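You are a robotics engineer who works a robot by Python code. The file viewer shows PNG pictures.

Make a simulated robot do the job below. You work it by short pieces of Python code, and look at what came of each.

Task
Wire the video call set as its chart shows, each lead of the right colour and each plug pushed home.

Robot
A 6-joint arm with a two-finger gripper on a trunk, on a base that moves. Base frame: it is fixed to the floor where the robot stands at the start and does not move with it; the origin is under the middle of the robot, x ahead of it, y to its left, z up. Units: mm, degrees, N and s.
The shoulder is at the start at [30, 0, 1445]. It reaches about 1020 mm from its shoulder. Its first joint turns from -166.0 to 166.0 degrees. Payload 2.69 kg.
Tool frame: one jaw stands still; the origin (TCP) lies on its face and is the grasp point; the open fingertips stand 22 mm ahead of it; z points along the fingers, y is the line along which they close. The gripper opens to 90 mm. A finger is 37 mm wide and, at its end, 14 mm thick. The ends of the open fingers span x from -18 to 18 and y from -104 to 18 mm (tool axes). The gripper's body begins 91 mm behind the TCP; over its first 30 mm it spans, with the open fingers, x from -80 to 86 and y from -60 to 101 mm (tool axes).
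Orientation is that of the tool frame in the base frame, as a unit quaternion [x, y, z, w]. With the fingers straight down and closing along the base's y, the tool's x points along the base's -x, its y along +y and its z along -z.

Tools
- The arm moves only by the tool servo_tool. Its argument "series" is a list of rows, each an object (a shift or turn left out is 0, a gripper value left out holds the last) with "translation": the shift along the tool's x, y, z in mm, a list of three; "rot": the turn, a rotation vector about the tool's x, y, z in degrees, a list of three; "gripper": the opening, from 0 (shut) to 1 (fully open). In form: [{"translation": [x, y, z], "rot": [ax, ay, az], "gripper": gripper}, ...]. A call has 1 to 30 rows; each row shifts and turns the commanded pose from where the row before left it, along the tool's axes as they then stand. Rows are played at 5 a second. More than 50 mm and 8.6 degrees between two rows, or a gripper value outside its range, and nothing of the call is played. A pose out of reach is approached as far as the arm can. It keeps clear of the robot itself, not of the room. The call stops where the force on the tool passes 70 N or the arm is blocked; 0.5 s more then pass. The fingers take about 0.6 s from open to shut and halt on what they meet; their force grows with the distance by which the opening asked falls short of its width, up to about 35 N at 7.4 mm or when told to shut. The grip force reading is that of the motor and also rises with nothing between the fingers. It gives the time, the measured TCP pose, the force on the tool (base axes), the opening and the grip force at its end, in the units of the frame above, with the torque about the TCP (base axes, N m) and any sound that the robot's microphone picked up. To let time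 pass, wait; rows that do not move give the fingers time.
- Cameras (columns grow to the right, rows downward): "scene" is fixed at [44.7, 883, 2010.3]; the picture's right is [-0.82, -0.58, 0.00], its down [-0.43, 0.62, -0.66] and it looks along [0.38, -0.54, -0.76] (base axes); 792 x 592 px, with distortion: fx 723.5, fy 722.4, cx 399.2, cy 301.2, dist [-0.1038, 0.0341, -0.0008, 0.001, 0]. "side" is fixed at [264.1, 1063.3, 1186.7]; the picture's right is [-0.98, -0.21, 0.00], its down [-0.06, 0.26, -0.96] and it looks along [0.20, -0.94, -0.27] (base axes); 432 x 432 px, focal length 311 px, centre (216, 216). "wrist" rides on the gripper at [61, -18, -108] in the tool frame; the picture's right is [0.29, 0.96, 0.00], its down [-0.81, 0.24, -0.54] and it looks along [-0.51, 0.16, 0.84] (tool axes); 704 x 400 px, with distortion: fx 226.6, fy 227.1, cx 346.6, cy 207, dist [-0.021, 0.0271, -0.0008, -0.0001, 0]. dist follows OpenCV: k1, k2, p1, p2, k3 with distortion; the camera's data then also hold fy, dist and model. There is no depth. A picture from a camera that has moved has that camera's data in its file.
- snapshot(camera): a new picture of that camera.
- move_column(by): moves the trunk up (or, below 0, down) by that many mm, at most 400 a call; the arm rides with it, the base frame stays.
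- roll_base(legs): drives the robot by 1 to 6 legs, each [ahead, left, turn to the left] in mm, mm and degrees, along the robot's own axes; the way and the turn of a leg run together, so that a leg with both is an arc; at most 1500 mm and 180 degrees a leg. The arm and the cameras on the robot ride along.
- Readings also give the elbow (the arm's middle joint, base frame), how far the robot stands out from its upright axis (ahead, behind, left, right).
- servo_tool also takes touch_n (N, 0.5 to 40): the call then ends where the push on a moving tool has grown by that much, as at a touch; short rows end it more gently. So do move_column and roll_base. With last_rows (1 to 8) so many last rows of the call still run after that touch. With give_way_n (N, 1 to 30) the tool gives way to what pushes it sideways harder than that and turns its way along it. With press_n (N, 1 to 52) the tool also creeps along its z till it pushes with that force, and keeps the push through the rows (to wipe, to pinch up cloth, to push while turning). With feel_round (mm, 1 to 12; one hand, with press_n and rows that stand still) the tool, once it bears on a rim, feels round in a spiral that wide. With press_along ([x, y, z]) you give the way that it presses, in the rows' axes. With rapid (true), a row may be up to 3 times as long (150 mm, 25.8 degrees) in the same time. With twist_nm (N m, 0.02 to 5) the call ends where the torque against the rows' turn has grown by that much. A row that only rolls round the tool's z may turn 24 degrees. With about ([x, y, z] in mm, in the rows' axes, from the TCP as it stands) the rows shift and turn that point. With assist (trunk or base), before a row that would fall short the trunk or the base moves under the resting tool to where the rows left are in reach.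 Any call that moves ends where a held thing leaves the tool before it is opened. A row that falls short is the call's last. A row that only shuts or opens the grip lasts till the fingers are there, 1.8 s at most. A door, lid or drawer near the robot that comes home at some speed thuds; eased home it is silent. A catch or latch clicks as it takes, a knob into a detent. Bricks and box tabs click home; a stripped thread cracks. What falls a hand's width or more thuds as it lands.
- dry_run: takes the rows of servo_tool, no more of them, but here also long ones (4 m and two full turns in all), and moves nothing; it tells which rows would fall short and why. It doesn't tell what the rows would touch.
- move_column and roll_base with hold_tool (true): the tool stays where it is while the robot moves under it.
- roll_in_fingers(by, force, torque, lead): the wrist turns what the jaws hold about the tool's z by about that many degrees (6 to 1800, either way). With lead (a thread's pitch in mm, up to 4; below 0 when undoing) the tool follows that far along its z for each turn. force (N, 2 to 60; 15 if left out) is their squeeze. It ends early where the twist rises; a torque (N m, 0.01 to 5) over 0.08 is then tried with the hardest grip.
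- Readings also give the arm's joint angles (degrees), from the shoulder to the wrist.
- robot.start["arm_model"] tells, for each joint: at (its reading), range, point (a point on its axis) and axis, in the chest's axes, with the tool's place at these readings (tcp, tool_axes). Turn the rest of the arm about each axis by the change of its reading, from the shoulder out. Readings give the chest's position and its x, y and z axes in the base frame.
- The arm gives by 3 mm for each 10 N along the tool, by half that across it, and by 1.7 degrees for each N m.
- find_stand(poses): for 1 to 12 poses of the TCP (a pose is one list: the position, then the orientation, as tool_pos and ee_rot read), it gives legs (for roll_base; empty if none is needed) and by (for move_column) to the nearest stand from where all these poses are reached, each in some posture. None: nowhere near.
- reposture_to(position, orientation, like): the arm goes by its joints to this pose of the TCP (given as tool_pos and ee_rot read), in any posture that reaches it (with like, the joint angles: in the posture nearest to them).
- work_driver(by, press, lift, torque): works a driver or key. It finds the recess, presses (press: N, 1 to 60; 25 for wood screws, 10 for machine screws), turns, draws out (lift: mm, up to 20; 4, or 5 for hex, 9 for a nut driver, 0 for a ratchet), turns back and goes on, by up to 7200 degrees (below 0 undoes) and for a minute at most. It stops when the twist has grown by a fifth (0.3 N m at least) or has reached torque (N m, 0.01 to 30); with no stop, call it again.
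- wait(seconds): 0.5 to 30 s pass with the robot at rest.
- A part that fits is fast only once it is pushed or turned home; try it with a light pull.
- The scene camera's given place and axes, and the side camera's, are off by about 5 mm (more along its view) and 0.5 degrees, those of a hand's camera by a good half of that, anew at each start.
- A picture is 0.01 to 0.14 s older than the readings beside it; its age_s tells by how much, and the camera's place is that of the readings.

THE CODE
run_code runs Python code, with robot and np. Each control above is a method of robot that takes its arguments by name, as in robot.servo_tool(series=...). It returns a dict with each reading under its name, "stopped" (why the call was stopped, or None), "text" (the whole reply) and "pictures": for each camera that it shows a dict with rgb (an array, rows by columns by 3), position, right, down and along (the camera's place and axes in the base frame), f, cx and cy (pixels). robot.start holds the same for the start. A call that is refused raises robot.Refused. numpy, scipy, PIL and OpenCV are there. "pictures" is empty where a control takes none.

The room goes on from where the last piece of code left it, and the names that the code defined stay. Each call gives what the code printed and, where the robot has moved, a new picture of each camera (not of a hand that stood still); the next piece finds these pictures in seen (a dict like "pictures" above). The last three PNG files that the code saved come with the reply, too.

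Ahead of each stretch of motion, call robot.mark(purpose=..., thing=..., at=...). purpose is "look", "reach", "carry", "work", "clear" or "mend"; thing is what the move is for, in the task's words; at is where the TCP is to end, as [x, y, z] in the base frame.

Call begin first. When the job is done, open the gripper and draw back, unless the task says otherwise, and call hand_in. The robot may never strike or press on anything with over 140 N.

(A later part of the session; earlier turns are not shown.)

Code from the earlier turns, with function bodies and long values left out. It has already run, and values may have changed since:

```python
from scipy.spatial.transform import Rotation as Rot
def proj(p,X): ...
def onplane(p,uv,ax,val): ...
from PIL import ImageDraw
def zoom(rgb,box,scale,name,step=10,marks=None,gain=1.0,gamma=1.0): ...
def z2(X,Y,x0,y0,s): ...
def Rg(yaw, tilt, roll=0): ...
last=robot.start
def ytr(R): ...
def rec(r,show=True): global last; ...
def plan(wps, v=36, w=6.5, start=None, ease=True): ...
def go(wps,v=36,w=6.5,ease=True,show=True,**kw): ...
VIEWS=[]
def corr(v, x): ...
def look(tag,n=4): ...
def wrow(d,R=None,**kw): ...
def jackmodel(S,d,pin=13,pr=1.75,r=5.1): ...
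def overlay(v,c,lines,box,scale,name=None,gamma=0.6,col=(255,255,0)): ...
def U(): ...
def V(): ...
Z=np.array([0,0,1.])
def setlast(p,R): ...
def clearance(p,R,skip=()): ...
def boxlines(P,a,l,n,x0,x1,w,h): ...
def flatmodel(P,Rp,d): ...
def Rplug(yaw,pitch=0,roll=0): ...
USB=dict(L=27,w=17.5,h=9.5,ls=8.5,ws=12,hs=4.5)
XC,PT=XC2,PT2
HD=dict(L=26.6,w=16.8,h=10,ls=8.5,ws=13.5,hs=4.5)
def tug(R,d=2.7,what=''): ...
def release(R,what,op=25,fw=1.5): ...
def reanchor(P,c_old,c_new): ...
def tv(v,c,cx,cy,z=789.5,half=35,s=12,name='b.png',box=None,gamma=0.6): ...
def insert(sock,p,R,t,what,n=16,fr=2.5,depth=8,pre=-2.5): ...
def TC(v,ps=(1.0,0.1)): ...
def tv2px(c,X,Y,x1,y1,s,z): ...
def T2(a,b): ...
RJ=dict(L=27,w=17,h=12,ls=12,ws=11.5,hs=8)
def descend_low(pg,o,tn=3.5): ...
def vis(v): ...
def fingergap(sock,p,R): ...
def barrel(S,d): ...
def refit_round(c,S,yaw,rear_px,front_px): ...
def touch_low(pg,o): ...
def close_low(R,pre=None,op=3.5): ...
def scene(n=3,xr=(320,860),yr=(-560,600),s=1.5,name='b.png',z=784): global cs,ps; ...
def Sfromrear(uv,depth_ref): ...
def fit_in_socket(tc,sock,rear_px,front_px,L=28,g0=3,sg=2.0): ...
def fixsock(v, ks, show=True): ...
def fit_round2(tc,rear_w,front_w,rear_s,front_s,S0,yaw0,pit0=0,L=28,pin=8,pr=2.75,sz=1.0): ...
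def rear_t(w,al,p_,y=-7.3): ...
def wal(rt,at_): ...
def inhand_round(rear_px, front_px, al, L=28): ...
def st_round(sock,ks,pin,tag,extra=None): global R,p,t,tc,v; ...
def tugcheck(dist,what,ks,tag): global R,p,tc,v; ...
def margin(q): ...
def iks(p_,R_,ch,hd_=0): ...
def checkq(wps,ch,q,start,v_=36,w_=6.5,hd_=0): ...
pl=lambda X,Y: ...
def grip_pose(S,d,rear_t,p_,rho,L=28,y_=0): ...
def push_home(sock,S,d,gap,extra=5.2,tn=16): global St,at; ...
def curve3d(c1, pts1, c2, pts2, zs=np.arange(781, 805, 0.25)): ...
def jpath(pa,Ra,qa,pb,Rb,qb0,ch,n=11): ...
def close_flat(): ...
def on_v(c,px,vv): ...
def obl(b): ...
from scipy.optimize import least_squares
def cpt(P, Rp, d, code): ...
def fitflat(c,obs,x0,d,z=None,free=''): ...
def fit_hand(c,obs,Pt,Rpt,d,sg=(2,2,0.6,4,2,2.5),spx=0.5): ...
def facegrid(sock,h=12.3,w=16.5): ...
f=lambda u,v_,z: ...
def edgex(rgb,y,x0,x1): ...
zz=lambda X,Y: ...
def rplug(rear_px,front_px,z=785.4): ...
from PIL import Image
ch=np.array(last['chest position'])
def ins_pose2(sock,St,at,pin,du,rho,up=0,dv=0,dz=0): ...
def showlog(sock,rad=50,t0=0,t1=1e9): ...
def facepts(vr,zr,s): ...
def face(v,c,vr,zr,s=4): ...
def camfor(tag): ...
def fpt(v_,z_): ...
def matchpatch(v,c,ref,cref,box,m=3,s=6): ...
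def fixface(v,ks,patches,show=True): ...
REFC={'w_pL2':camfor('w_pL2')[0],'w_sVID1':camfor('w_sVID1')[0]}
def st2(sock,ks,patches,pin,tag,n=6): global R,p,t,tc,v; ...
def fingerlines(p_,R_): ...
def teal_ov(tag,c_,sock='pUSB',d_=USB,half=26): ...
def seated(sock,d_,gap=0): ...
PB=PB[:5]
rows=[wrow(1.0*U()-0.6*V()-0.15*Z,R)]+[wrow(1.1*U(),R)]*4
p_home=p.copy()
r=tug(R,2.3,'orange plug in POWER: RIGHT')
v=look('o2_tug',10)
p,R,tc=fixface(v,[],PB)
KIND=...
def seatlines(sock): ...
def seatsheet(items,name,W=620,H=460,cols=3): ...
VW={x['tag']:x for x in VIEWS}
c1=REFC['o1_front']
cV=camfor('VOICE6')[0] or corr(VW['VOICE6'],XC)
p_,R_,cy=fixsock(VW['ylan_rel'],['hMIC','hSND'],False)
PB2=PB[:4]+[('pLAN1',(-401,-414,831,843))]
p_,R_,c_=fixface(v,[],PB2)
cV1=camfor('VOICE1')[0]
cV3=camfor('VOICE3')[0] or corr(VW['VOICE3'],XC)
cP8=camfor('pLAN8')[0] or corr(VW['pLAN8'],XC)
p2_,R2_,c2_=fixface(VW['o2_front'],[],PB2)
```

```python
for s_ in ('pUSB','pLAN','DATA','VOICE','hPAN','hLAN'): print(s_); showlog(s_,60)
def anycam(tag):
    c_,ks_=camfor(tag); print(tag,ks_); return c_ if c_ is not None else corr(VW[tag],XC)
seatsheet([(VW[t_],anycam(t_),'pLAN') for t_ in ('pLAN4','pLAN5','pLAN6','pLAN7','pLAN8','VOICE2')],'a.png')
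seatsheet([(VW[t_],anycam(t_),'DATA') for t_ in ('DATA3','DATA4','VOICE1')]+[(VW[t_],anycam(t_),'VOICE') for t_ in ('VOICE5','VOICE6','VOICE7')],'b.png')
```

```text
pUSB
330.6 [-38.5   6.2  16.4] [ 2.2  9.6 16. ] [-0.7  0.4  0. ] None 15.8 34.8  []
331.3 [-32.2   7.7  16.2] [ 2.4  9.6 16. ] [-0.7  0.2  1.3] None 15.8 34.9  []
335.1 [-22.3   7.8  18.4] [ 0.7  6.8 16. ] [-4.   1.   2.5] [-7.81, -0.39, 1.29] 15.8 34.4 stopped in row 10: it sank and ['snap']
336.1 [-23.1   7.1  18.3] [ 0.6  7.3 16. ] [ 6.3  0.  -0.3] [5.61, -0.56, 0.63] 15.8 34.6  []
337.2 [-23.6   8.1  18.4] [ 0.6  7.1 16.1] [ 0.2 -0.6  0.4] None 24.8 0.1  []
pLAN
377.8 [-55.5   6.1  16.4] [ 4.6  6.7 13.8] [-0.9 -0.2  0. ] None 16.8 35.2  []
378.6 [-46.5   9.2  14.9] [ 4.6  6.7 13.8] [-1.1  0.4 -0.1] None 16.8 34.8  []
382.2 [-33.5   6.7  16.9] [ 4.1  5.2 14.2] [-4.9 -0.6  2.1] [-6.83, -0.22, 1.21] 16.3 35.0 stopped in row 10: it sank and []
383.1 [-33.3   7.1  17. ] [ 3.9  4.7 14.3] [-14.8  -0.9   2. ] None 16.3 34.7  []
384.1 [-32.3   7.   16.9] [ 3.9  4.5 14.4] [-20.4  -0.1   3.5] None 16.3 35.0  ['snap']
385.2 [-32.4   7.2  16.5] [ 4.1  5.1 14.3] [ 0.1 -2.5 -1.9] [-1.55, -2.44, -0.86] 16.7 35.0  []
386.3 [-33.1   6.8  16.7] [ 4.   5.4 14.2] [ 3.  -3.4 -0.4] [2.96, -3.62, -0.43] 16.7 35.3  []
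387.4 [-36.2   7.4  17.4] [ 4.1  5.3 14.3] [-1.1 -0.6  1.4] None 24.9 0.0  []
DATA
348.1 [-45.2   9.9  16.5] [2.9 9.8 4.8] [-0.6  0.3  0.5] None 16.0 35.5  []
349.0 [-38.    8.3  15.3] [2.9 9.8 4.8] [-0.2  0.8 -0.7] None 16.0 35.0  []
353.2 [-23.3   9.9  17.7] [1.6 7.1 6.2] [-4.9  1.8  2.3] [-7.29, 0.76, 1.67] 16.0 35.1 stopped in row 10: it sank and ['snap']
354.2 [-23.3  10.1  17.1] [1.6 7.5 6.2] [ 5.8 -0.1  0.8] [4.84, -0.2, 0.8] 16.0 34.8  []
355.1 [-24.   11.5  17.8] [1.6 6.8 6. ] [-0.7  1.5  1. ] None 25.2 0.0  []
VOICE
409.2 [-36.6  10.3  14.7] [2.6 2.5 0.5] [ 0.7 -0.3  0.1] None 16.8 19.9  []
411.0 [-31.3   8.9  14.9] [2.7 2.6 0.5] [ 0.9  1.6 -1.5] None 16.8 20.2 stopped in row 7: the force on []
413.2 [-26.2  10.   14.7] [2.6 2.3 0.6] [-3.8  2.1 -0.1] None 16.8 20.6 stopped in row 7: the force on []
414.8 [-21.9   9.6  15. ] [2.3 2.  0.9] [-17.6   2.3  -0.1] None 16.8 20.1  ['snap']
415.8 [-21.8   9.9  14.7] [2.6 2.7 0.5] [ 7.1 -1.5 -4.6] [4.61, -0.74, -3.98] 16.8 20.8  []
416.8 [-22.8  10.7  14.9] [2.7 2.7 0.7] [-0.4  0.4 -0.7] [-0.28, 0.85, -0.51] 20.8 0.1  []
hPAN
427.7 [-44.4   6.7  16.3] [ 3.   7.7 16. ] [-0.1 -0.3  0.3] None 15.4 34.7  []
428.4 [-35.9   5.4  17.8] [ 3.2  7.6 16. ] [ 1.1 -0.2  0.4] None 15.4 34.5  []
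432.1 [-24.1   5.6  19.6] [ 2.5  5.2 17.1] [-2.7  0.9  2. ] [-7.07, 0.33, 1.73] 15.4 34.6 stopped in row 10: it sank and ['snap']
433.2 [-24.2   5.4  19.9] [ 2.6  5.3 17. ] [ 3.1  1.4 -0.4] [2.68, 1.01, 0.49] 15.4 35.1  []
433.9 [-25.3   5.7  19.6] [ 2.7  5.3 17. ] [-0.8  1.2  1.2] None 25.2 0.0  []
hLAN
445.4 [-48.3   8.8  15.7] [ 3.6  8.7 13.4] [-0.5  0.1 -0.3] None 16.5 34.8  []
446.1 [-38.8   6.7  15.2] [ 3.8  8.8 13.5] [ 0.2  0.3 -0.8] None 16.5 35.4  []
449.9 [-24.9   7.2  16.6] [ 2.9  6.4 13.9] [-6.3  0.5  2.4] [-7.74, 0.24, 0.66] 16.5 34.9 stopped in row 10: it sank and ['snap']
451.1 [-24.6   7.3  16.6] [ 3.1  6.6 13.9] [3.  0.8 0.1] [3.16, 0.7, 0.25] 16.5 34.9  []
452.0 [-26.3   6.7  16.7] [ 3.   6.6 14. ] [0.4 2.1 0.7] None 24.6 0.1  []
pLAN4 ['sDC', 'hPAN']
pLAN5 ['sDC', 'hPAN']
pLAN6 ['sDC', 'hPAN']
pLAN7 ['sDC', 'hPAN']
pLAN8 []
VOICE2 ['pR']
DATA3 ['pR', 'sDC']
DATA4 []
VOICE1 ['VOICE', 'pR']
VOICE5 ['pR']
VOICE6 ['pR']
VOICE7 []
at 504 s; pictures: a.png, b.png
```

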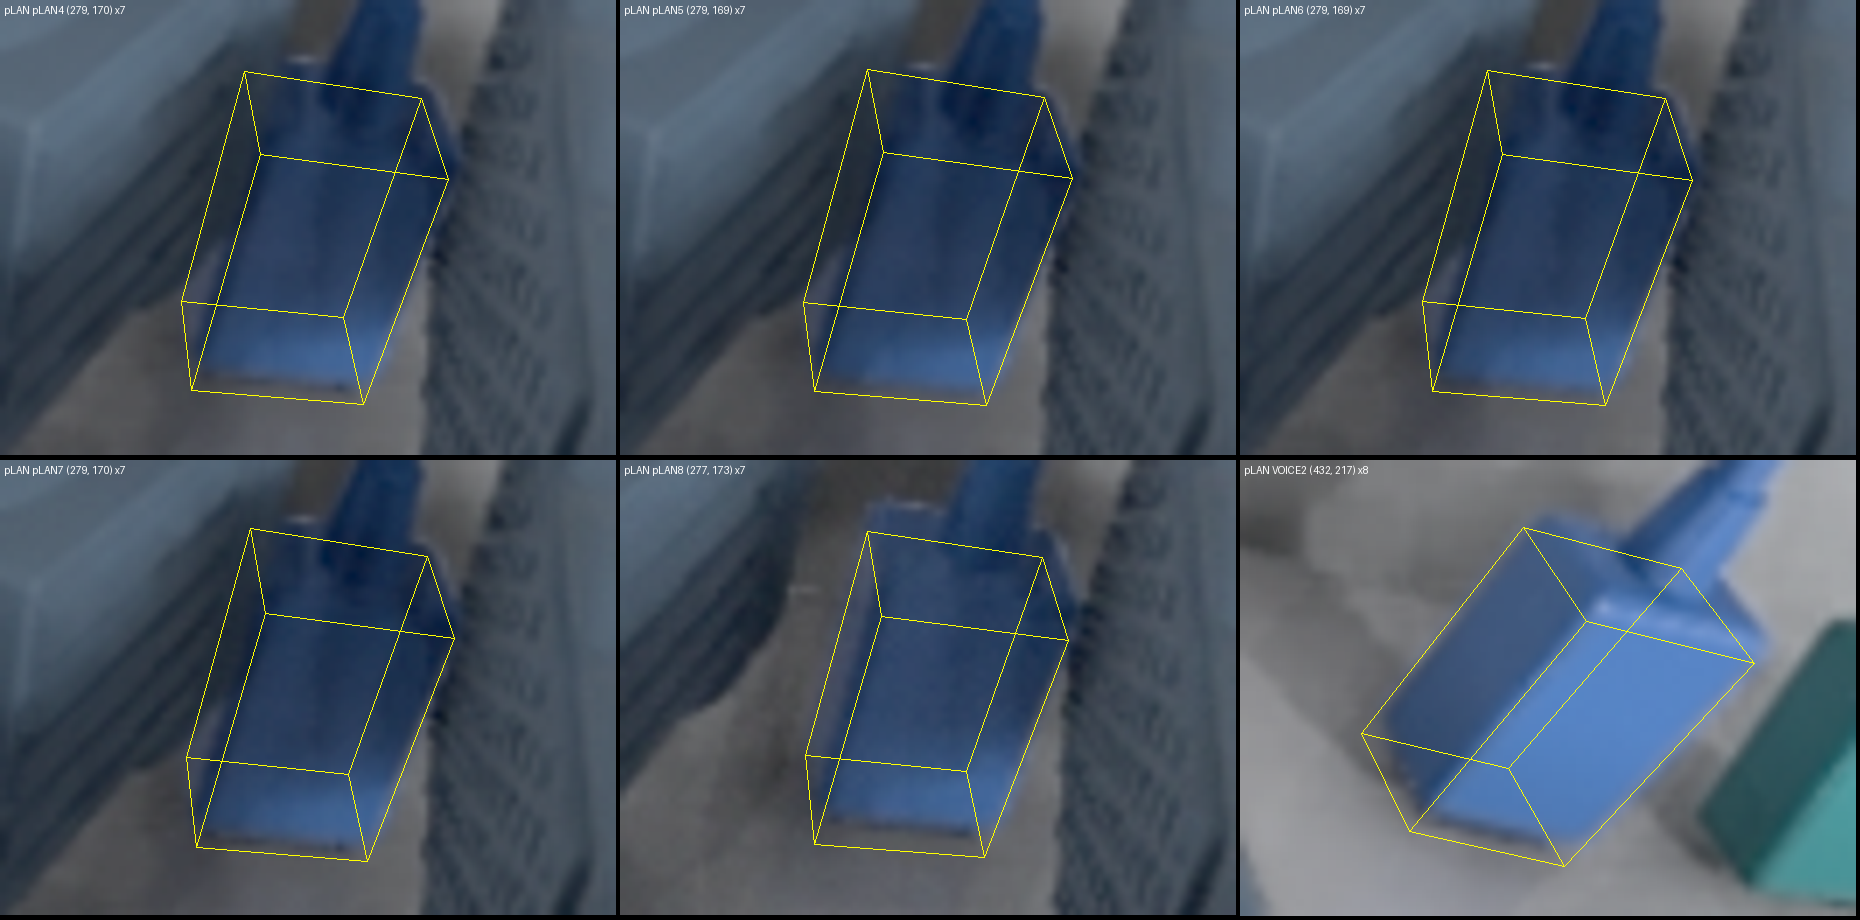

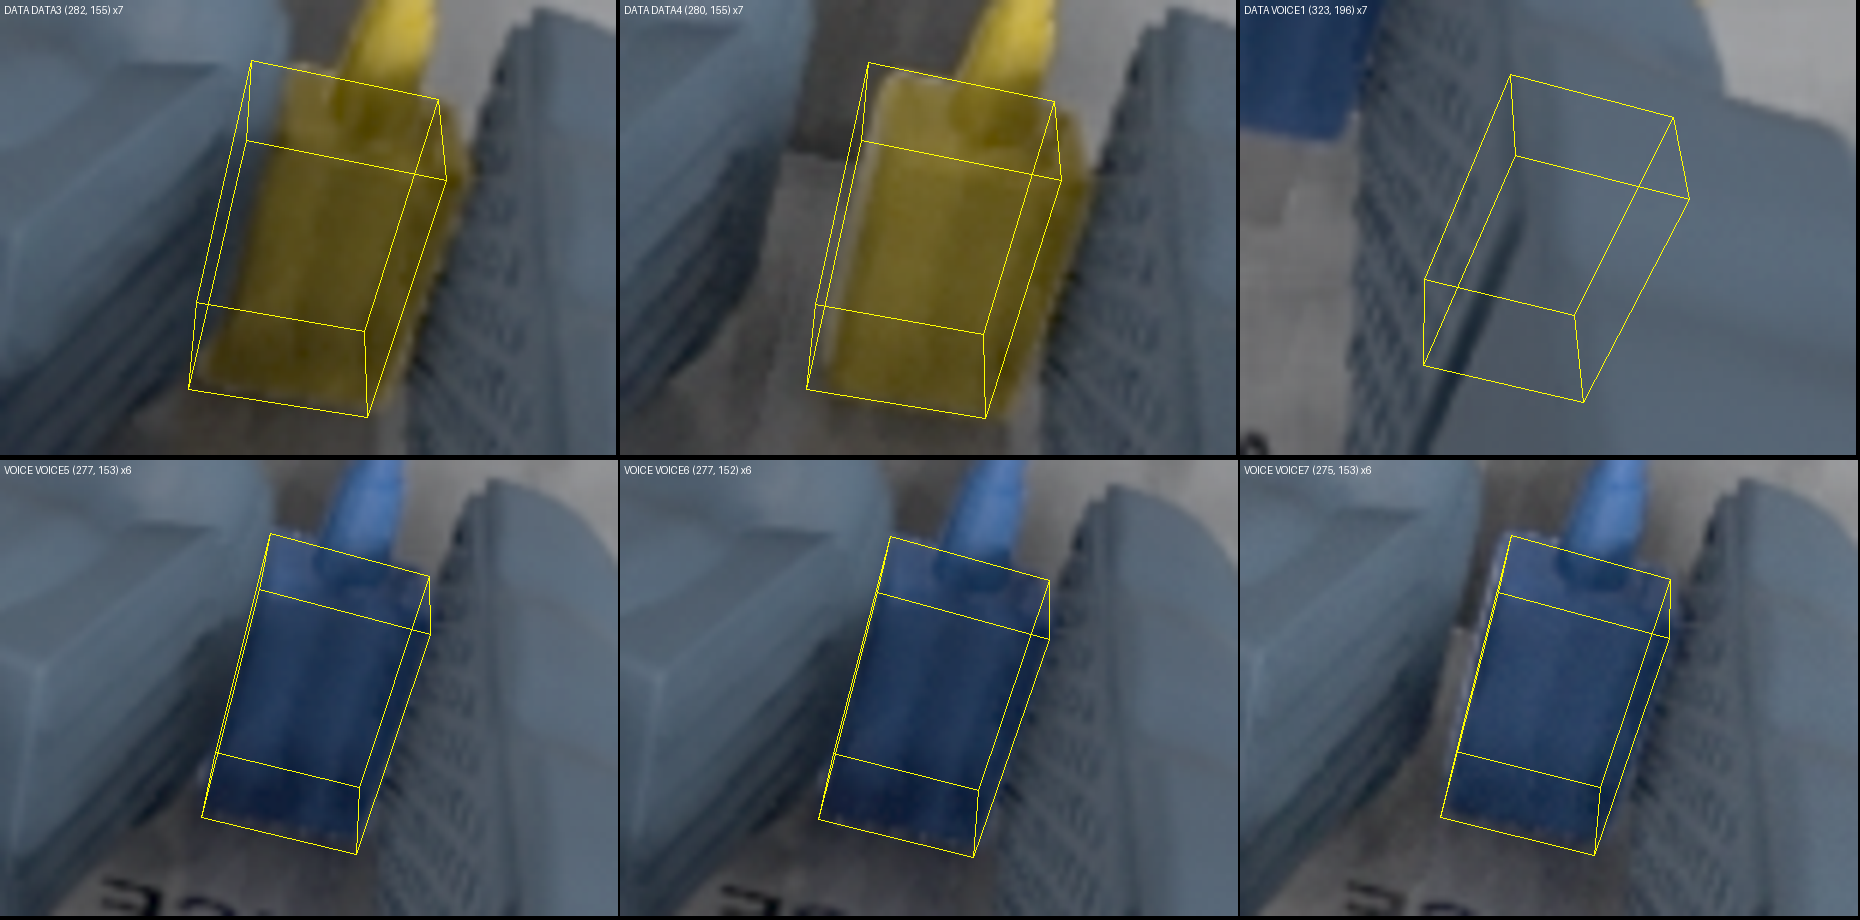

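```python
def fit_seat(c,sock,obs,x0=(0,0,0,1,0,0),sv=0.6):
    # x: yaw, pitch, roll, gap of the front's middle, dv, dz at the mouth
    d_=KIND[sock]
    def mod(x):
        Rp=Rplug(XC[18]+x[0],x[1],x[2]); Fc=PT[sock]+x[4]*V()+x[5]*Z-x[3]*Rp[:,0]; return Fc-d_['L']*Rp[:,0],Rp
    def f(x):
        P,Rp=mod(x); return np.r_[np.ravel([(proj(c,cpt(P,Rp,d_,cd_))-px)/0.6 for cd_,px in obs]),x[2]/3,x[4]/sv,x[5]/0.4]
    s=least_squares(f,x0); print(sock,'yaw,pitch,roll,gap,dv,dz',s.x.round(2),'res',s.fun.round(1)); return mod(s.x)+(s.x,)
zz=lambda X,Y: np.array(z2(X,Y,0,60,6))
p,R,tc=fixface(v,[],PB2,False); setlast(p,R)
Pt_,Rpt_,xt=fit_seat(tc,'pUSB',[(('b',0,-1,-1),zz(1018,460)),(('b',0,1,-1),zz(1243,476)),(('b',0,-1,1),zz(1014,598)),(('b',0,1,1),zz(1243,614)),(('b',1,1,-1),zz(1402,553)),(('b',1,1,1),zz(1401,657))])
Pb_,Rpb_,xb=fit_seat(tc,'pLAN',[(('b',0,-1,-1),zz(370,372)),(('b',0,-1,1),zz(383,556)),(('b',0,1,1),zz(730,590)),(('b',1,1,1),zz(957,640))])
def boot_pose(P,Rp,yaw,tilt=1,roll=2,yy=-5.6,xx=-20.0,zz_=8.0):
    R_=Rg(yaw,tilt,roll); return P-R_@np.array([xx,yy,zz_]),(yaw,tilt,roll)
pg,og=boot_pose(Pt_,Rpt_,9.0); print(pg,og,clearance(pg,Rg(*og)))
w=[(p+[-12,1,26],(9,56,12)),([762,-295,885],(9,28,7),14),(pg+[0,0,42],(9,5,3)),(pg+[0,0,26],og)]
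_=checkq(w,ch,np.array(last['joint angles']),(p,R),36,7)
```

```text
pUSB yaw,pitch,roll,gap,dv,dz [12.12 -0.44  0.78  1.71  0.38  0.52] res [-0.5  1.4  0.6  1.8  0.1 -1.4 -0.3 -1.5  0.3 -0.2 -0.4 -1.4  0.3  0.6  1.3]
pLAN yaw,pitch,roll,gap,dv,dz [ 1.12  0.15 -0.08  3.02  0.39  0.54] res [ 0.5 -1.7  0.9  1.7 -1.   0.1 -1.1 -1.1 -0.   0.6  1.4]
[ 769.43 -330.76  822.7 ] (9.0, 1, 2) [(np.float64(23.4), 'finger', 'boxes'), (np.float64(27.1), 'motor', 'panel1'), (np.float64(35.5), 'grey', 'screen')]
0 [ 779. -256.  849.    9.   58.   12.] [  25.   55.    0.  108.  130.   47. -151.] 0.0 (np.float64(43.1), 'finger', 'boxes')
1 [ 771. -257.  867.    9.   52.   12.] [  25.   50.    0.  108.  122.   39. -143.] 0.0 (np.float64(51.7), 'finger', 'boxes')
2 [ 767. -265.  876.    9.   46.   11.] [  25.   48.    0.  107.  110.   32. -132.] 0.0 (np.float64(57.0), 'finger', 'boxes')
3 [ 764. -276.  881.    9.   39.    9.] [  24.   47.    0.  104.   93.   27. -116.] 0.0 (np.float64(60.7), 'finger', 'boxes')
4 [ 762. -287.  884.    9.   33.    8.] [ 24.  46.   0. 100.  71.  25. -95.] 0.0 (np.float64(62.4), 'finger', 'boxes')
5 [ 762. -297.  885.    9.   27.    7.] [ 24.  47.   0.  96.  49.  26. -73.] 0.0 (np.float64(61.6), 'finger', 'boxes')
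6 [ 764. -309.  883.    9.   20.    6.] [ 23.  48.   0.  90.  31.  31. -57.] 0.0 (np.float64(56.9), 'finger', 'boxes')
7 [ 767. -322.  877.    9.   14.    5.] [ 23.  51.   0.  83.  19.  37. -45.] 0.0 (np.float64(48.9), 'finger', 'boxes')
8 [ 769. -330.  869.    9.    8.    4.] [ 22.  54.   0.  77.  10.  44. -37.] 0.0 (np.float64(39.1), 'finger', 'boxes')
9 [ 769. -331.  858.    9.    3.    2.] [ 21.  57.   0.  72.   5.  49. -33.] 0.0 (np.float64(29.5), 'finger', 'boxes')
10 [ 769. -331.  849.    9.    1.    2.] [ 20.  59.   0.  71.   3.  51. -31.] 0.0 (np.float64(24.7), 'finger', 'boxes')
at 504 s; pictures: none, as the robot has not moved
```

```python
r=release(R,'orange plug in POWER: RIGHT',op=16,fw=1.4)
v=look('o2_rel',8); p,R,tc=fixface(v,[],PB2); setlast(p,R)
seatsheet([(v,tc,'pR')],'b.png',cols=1)
robot.mark(purpose='mend',thing='teal plug in PANEL: USB, levered askew',at=pg.tolist())
w[0]=(p+[-12,1.5,26],(9,56,12))
r=go(w,36,6)
v=look('tm1',8); c=corr(v,XC)
im=face(v,c,(-220,-480),(778,875),4); Image.fromarray((255*(im/255.)**0.7).astype(np.uint8)).save('a.png')
```

```text
t 504.6 pos [785.3, -255.8, 833.9] ytr [ 9.42 60.03 12.14] F [-0.4, 0.5, -0.2] T [0.0, 0.01, -0.01] w 15.5 ff 0.1 stop None
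   q [25.0, 57.6, 0.0, 106.1, 130.5, 49.4, -152.1]
   > joints allow a turn about the tool's z of: [320.0, -20.0]
[(np.float64(-0.06), np.float64(0.07), 0.95), (np.float64(-0.06), np.float64(-0.08), 0.95), (np.float64(-0.01), np.float64(0.02), 0.96), (np.float64(0.09), np.float64(-0.02), 0.96), (np.float64(-0.06), np.float64(0.03), 0.97)] [ 784.99 -256.4   833.61] [ 9.52 60.05 12.15]
t 507.6 pos [769.4, -330.3, 850.4] ytr [8.51 0.94 1.88] F [0.3, 0.0, -0.5] T [0.01, -0.02, 0.01] w 13.6 ff 0.1 stop None
   q [20.5, 58.4, 0.0, 70.5, 2.6, 51.0, -30.7]
   > joints allow a turn about the tool's z of: [200.0, -140.0]
   rows 13 err [-0.03  0.46  1.7 ] [-0.49 -0.06 -0.12]
at 508 s; pictures: scene, wrist, side, b.png, a.png
```

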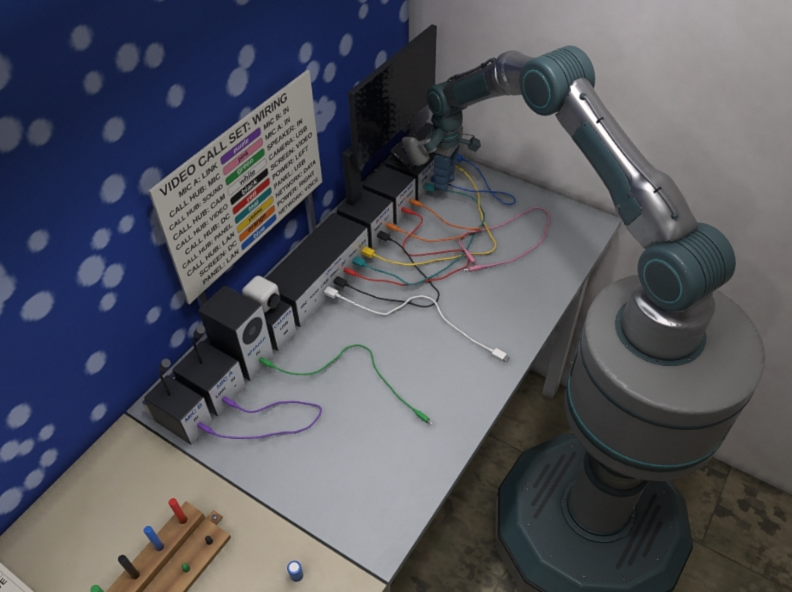

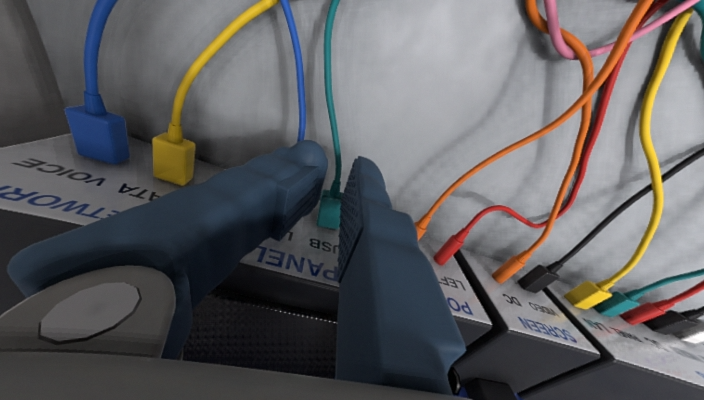

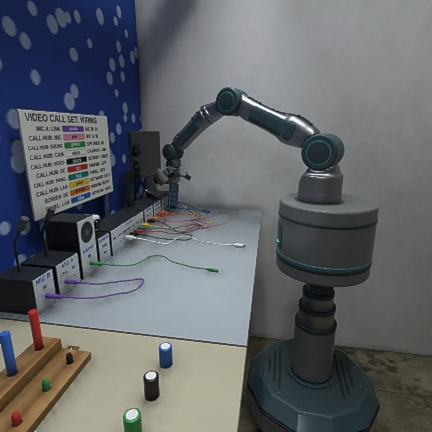

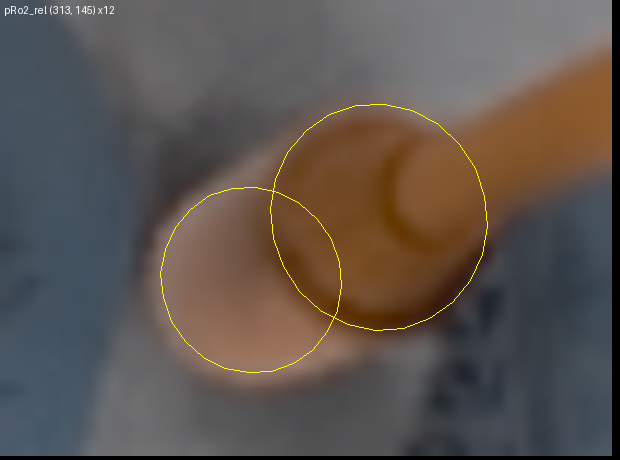

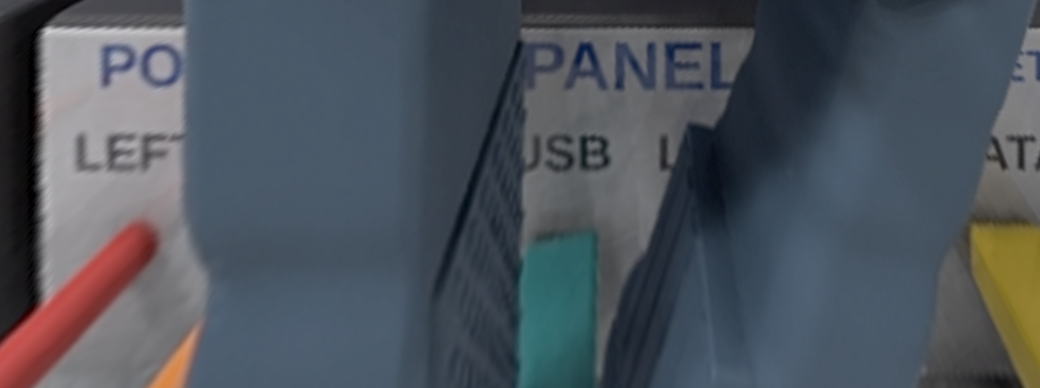

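```python
VW={x['tag']:x for x in VIEWS}
for tg in ('DATA1','VOICE1'): REFC[tg]=camfor(tg)[0]
im=np.vstack([face(VW[t_],c_,(-330,-560),(778,875),4) for t_,c_ in (('tm1',c),('DATA1',REFC['DATA1']),('VOICE1',REFC['VOICE1']))]); Image.fromarray((255*(im/255.)**0.7).astype(np.uint8)).save('b.png')
PC=[('pUSB1',(-355,-374,830,844)),('pUSB1',(-357,-400,851,866)),('pLAN3',(-238,-262,830,844)),('pLAN3',(-243,-263,852,866))]
p,R,tc=fixface(v,[],PC); setlast(p,R)
seatsheet([(v,tc,k) for k in ('pUSB','DATA','VOICE','pL','sVID','hLAN')],'a.png')
```

```text
[(np.float64(-0.03), np.float64(0.01), 0.95), (np.float64(0.01), np.float64(-0.04), 0.92), (np.float64(-0.04), np.float64(0.05), 0.97), (np.float64(0.02), np.float64(0.03), 0.98)] [ 769.75 -331.78  848.88] [8.45 0.87 1.57]
at 508 s; pictures: b.png, a.png
```

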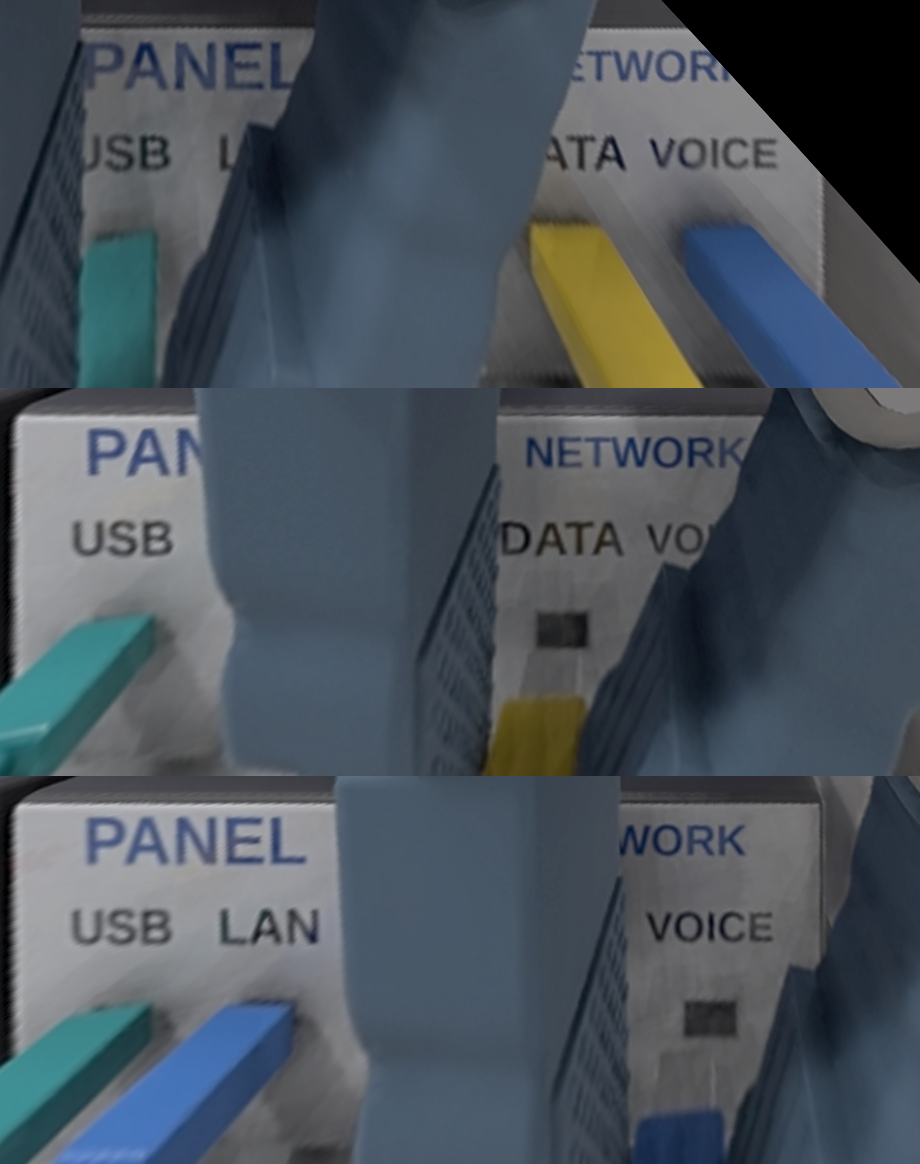

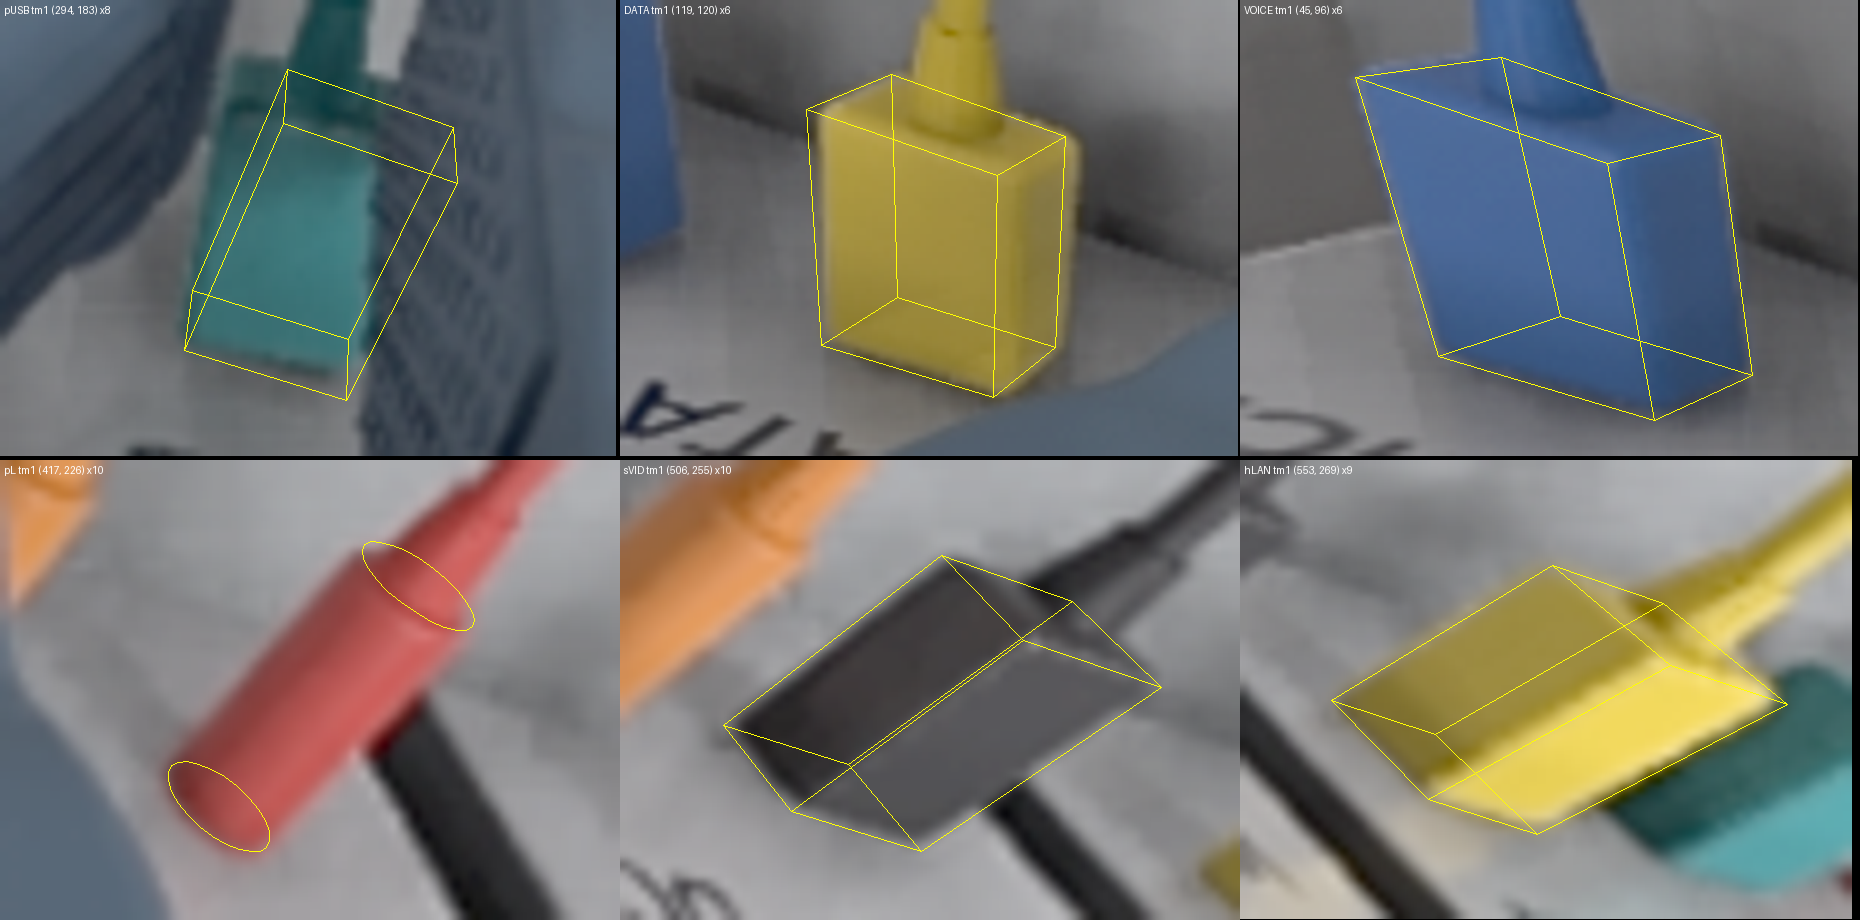

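```python
zz=lambda X,Y: np.array(z2(X,Y,294,183,8))
Pt_,Rpt_,xt=fit_seat(tc,'pUSB',[(('b',0,-1,1),zz(221,106)),(('b',0,-1,-1),zz(232,50)),(('b',1,-1,1),zz(182,343)),(('b',1,1,1),zz(345,376))])
print('boot axis in tool',R.T@(Pt_-5*Rpt_[:,0]-p))
pg,og=boot_pose(Pt_,Rpt_,9.5,yy=-5.8,xx=-20.5); print(pg,og,p)
Rn=Rg(*og)
for x in [(-18.5,-13.6,12),(-18.5,-30,12),(18.5,-13.6,12),(18.5,-30,12),(18.5,0,12)]:
    P_=pg+Rn@np.array(x); print(x,'rel teal',np.round([(P_-PT['pUSB'])@U(),(P_-PT['pUSB'])@V(),P_[2]],1),'rel blue v',round((P_-PT['pLAN'])@V(),1))
cab=[onplane(tc,np.array(u_,float),2,z_) for u_,z_ in (((336,185),814.6),((338,165),813),((335,140),809),((331,110),803))]
print([np.round(Rn.T@(x-pg),1) for x in cab])
```

```text
pUSB yaw,pitch,roll,gap,dv,dz [10.54  0.91  1.84  1.9  -0.34 -0.03] res [ 0.1 -0.1  0.1  0.2 -0.7  0.3  1.  -0.3  0.6 -0.6 -0.1]
boot axis in tool [-14.19  -5.34  33.9 ]
[ 768.55 -330.82  822.83] (9.5, 1, 2) [ 769.75 -331.78  848.88]
(-18.5, -13.6, 12) rel teal [-29.4 -13.5 810.7] rel blue v 23.2
(-18.5, -30, 12) rel teal [-27.4 -29.7 810.1] rel blue v 7.0
(18.5, -13.6, 12) rel teal [-66.1 -18.  810. ] rel blue v 18.7
(18.5, -30, 12) rel teal [-64.1 -34.2 809.5] rel blue v 2.5
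(18.5, 0, 12) rel teal [-67.8  -4.5 810.5] rel blue v 32.2
[array([-12.9,  -5.8,   8.3]), array([ 1.2, -8.1,  9.5]), array([ 15.8, -14. ,  13.1]), array([ 31.7, -20.9,  18.6])]
at 508 s; pictures: none, as the robot has not moved
```

```python
pg,og=boot_pose(Pt_,Rpt_,7.5,yy=-5.4,xx=-21.3); setlast(p,R)
rows,Q=plan([(pg+[0,0,14],og),(pg,og)],v=5,w=2,ease=False)
r=rec(robot.servo_tool(series=rows,touch_n=3.5))
v=look('tm2',8); p,R,tc=fixface(v,[],PC); setlast(p,R); print('rear in tool',R.T@(Pt_-p))
uv=proj(tc,Pt_).astype(int); box=(uv[0]-45,uv[1]-45,uv[0]+45,uv[1]+45); print(box)
overlay(v,tc,flatmodel(Pt_,Rpt_,USB)[:12],box,10,'a.png',gamma=0.55)
```

```text
t 509.3 pos [767.8, -330.7, 821.7] ytr [7.71 1.08 2.34] F [-0.8, 0.2, 1.1] T [0.01, 0.02, 0.0] w 13.5 ff 0.0 stop None
   q [20.6, 60.8, 0.0, 70.4, 3.3, 48.7, -30.6]
   > joints allow a turn about the tool's z of: [200.0, -140.0]
[(np.float64(-0.04), np.float64(0.01), 0.94), (np.float64(0.01), np.float64(-0.05), 0.95), (np.float64(-0.01), np.float64(0.07), 0.95), (np.float64(0.03), np.float64(0.02), 0.96)] [ 768.03 -330.99  821.54] [7.7  1.09 2.15]
rear in tool [-21.21  -5.03   6.77]
(np.int64(285), np.int64(173), np.int64(375), np.int64(263))
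at 509 s; pictures: scene, wrist, side, a.png
```

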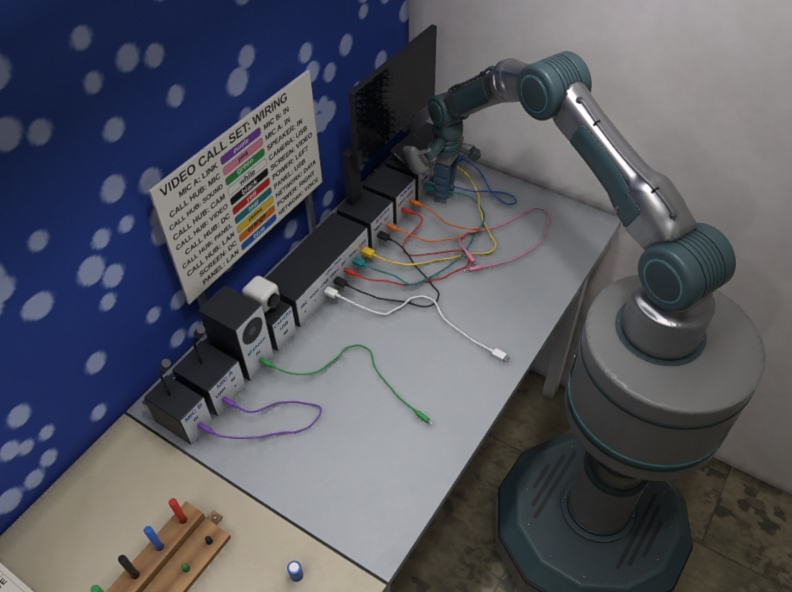

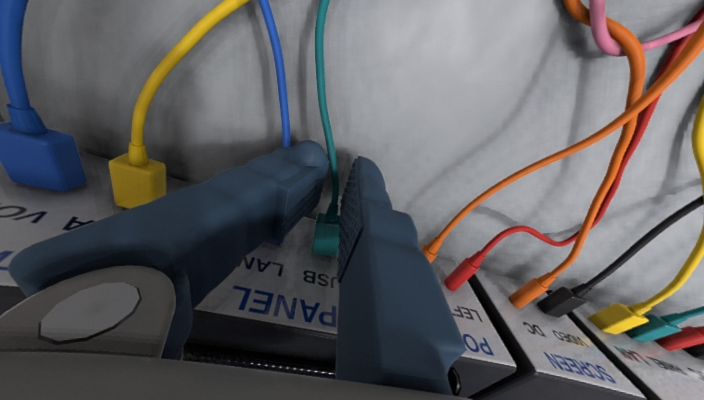

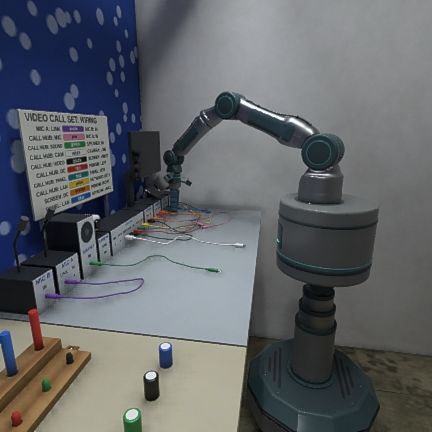

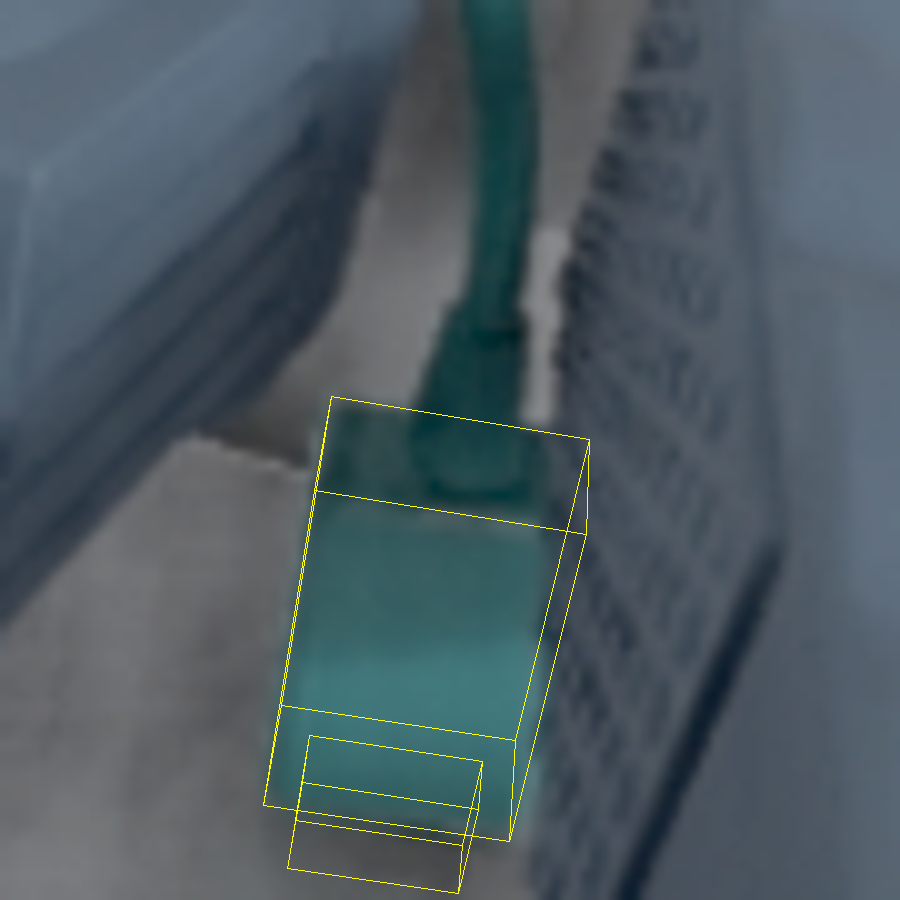

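```python
r=rec(robot.servo_tool(series=[wrow(0.6*U(),R,gripper=0.0),{},{},{}]))
v=look('tm3',8); p,R,tc=fixface(v,[],PC); setlast(p,R); print('rear in tool',R.T@(Pt_-p))
overlay(v,tc,flatmodel(Pt_,Rpt_,USB)[:12],box,10,'a.png',gamma=0.55)
```

```text
t 510.4 pos [767.9, -329.5, 823.2] ytr [7.94 0.98 2.46] F [-1.2, 2.2, -0.4] T [0.04, 0.01, 0.15] w 6.1 ff 33.4 stop None
   q [20.6, 60.9, 0.0, 70.3, 3.5, 49.0, -30.9]
   > mean force: [-1.67, 2.25, 0.4]
   > joints allow a turn about the tool's z of: [200.0, -140.0]
[(np.float64(-0.05), np.float64(0.02), 0.94), (np.float64(0.02), np.float64(-0.06), 0.93), (np.float64(-0.05), np.float64(0.1), 0.95), (np.float64(0.02), np.float64(0.03), 0.96)] [ 768.43 -329.8   821.33] [7.98 1.   2.37]
rear in tool [-20.64  -6.26   6.44]
at 510 s; pictures: scene, wrist, side, a.png
```

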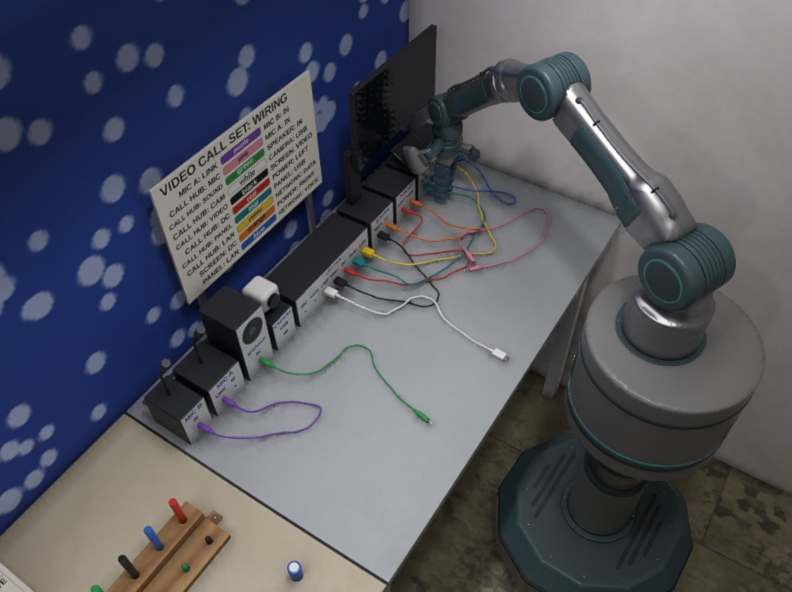

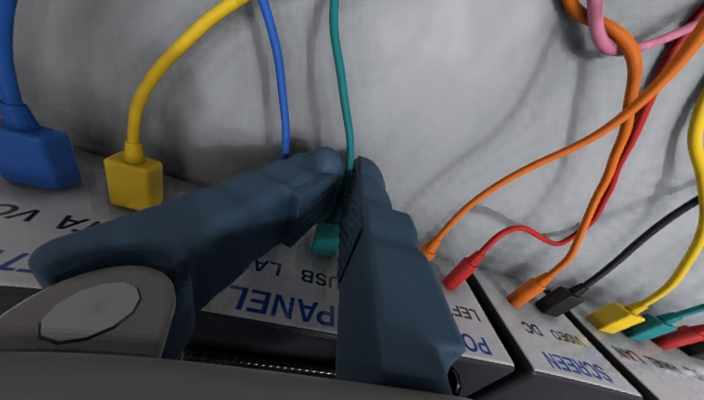

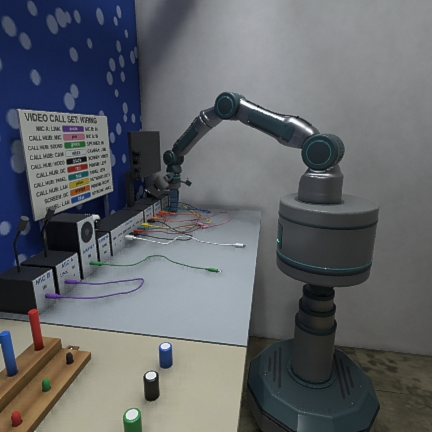

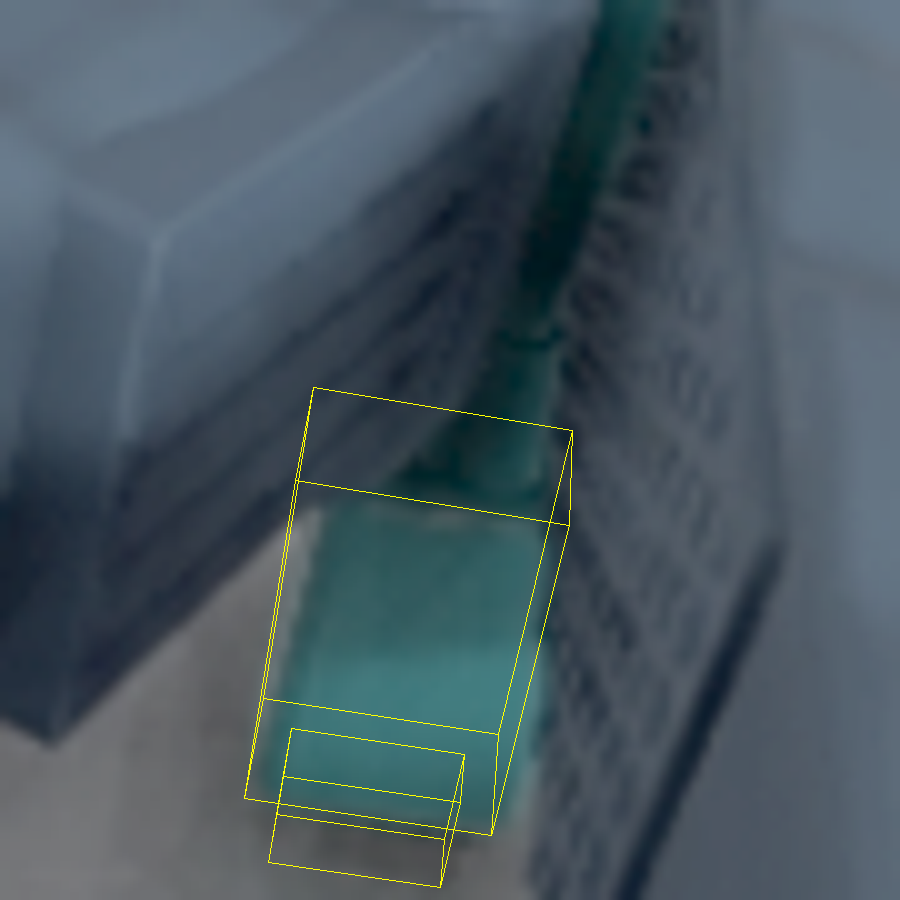

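```python
zz=lambda X,Y: np.array(z2(X,Y,285,173,10))
Pt_,Rpt_,xt=fit_seat(tc,'pUSB',[(('b',0,-1,1),zz(320,497)),(('b',1,-1,1),zz(262,792)),(('b',1,1,1),zz(512,828))],sv=0.5)
Pin=R.T@(Pt_-p); Rin=R.T@Rpt_; print(Pin)
Rp0=Rplug(XC[18],0); rv=Rot.from_matrix(Rp0@Rpt_.T).as_rotvec(); print(np.degrees(rv))
M=PT['pUSB']+1.5*U(); Q_=Rot.from_rotvec([0,rv[1]*0.7,rv[2]]).as_matrix(); Rn=Q_@R
pn=M+Q_@(p-M); fr=pn+Rn@(Pin+27*Rin[:,0])-PT['pUSB']; print('front after swing',fr@U(),fr@V(),fr[2],ytr(Rn))
```

```text
pUSB yaw,pitch,roll,gap,dv,dz [ 9.29  5.65 -0.18  3.75  0.39  0.05] res [ 0.1  0.  -0.2  0.1 -0.5 -0.3 -0.1  0.8  0.1]
[-19.01  -4.91   3.82]
[ 0.87 -5.59 -9.3 ]
front after swing -3.6633708889819494 0.6251040597128896 0.0645748358919036 [-1.17  4.9   2.13]
at 510 s; pictures: none, as the robot has not moved
```

```python
Rpt_=Rplug(XC[18]+8.3,0.5); Pt_=PT['pUSB']+0.25*V()-(1.8+27)*Rpt_[:,0]
Pin=R.T@(Pt_-p); Rin=R.T@Rpt_
M=PT['pUSB']+1.0*U(); Q_=Rot.from_rotvec([0,0,np.radians(-8.3)]).as_matrix(); Rn=Q_@R; pn=M+Q_@(p-M)+2.0*U()
robot.mark(purpose='mend',thing='press the teal plug home in PANEL: USB',at=(pn+2*U()).tolist())
setlast(p,R); rows,Q=plan([(pn,ytr(Rn))],v=3,w=2.8,ease=False); rows+=[wrow(1.2*U()+0.1*Z,Rn)]*3
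r=rec(robot.servo_tool(series=rows,touch_n=18))
v=look('tm4',8); p,R,tc=fixface(v,[],PC); setlast(p,R)
fr=p+R@(Pin+27*Rin[:,0])-PT['pUSB']; print('front',fr@U(),fr@V(),fr[2])
seatsheet([(v,tc,'pUSB')],'a.png',W=900,H=900,cols=1)
```

```text
t 511.8 pos [770.2, -321.5, 821.5] ytr [-0.56  0.45  2.29] F [-14.2, 2.0, 1.7] T [0.04, 0.01, 0.1] w 6.1 ff 33.3 stop None
   q [19.8, 60.9, 0.0, 70.3, 3.0, 48.9, -21.4]
   > joints allow a turn about the tool's z of: [190.0, -150.0]
[(np.float64(-0.04), np.float64(-0.0), 0.97), (np.float64(0.01), np.float64(-0.1), 0.82), (np.float64(-0.06), np.float64(0.14), 0.94), (np.float64(-0.07), np.float64(0.08), 0.95)] [ 769.8  -322.29  821.67] [-0.47  0.59  2.11]
front -0.41635264816889356 0.37607336840534733 0.02638880984898151
at 512 s; pictures: scene, wrist, side, a.png
```

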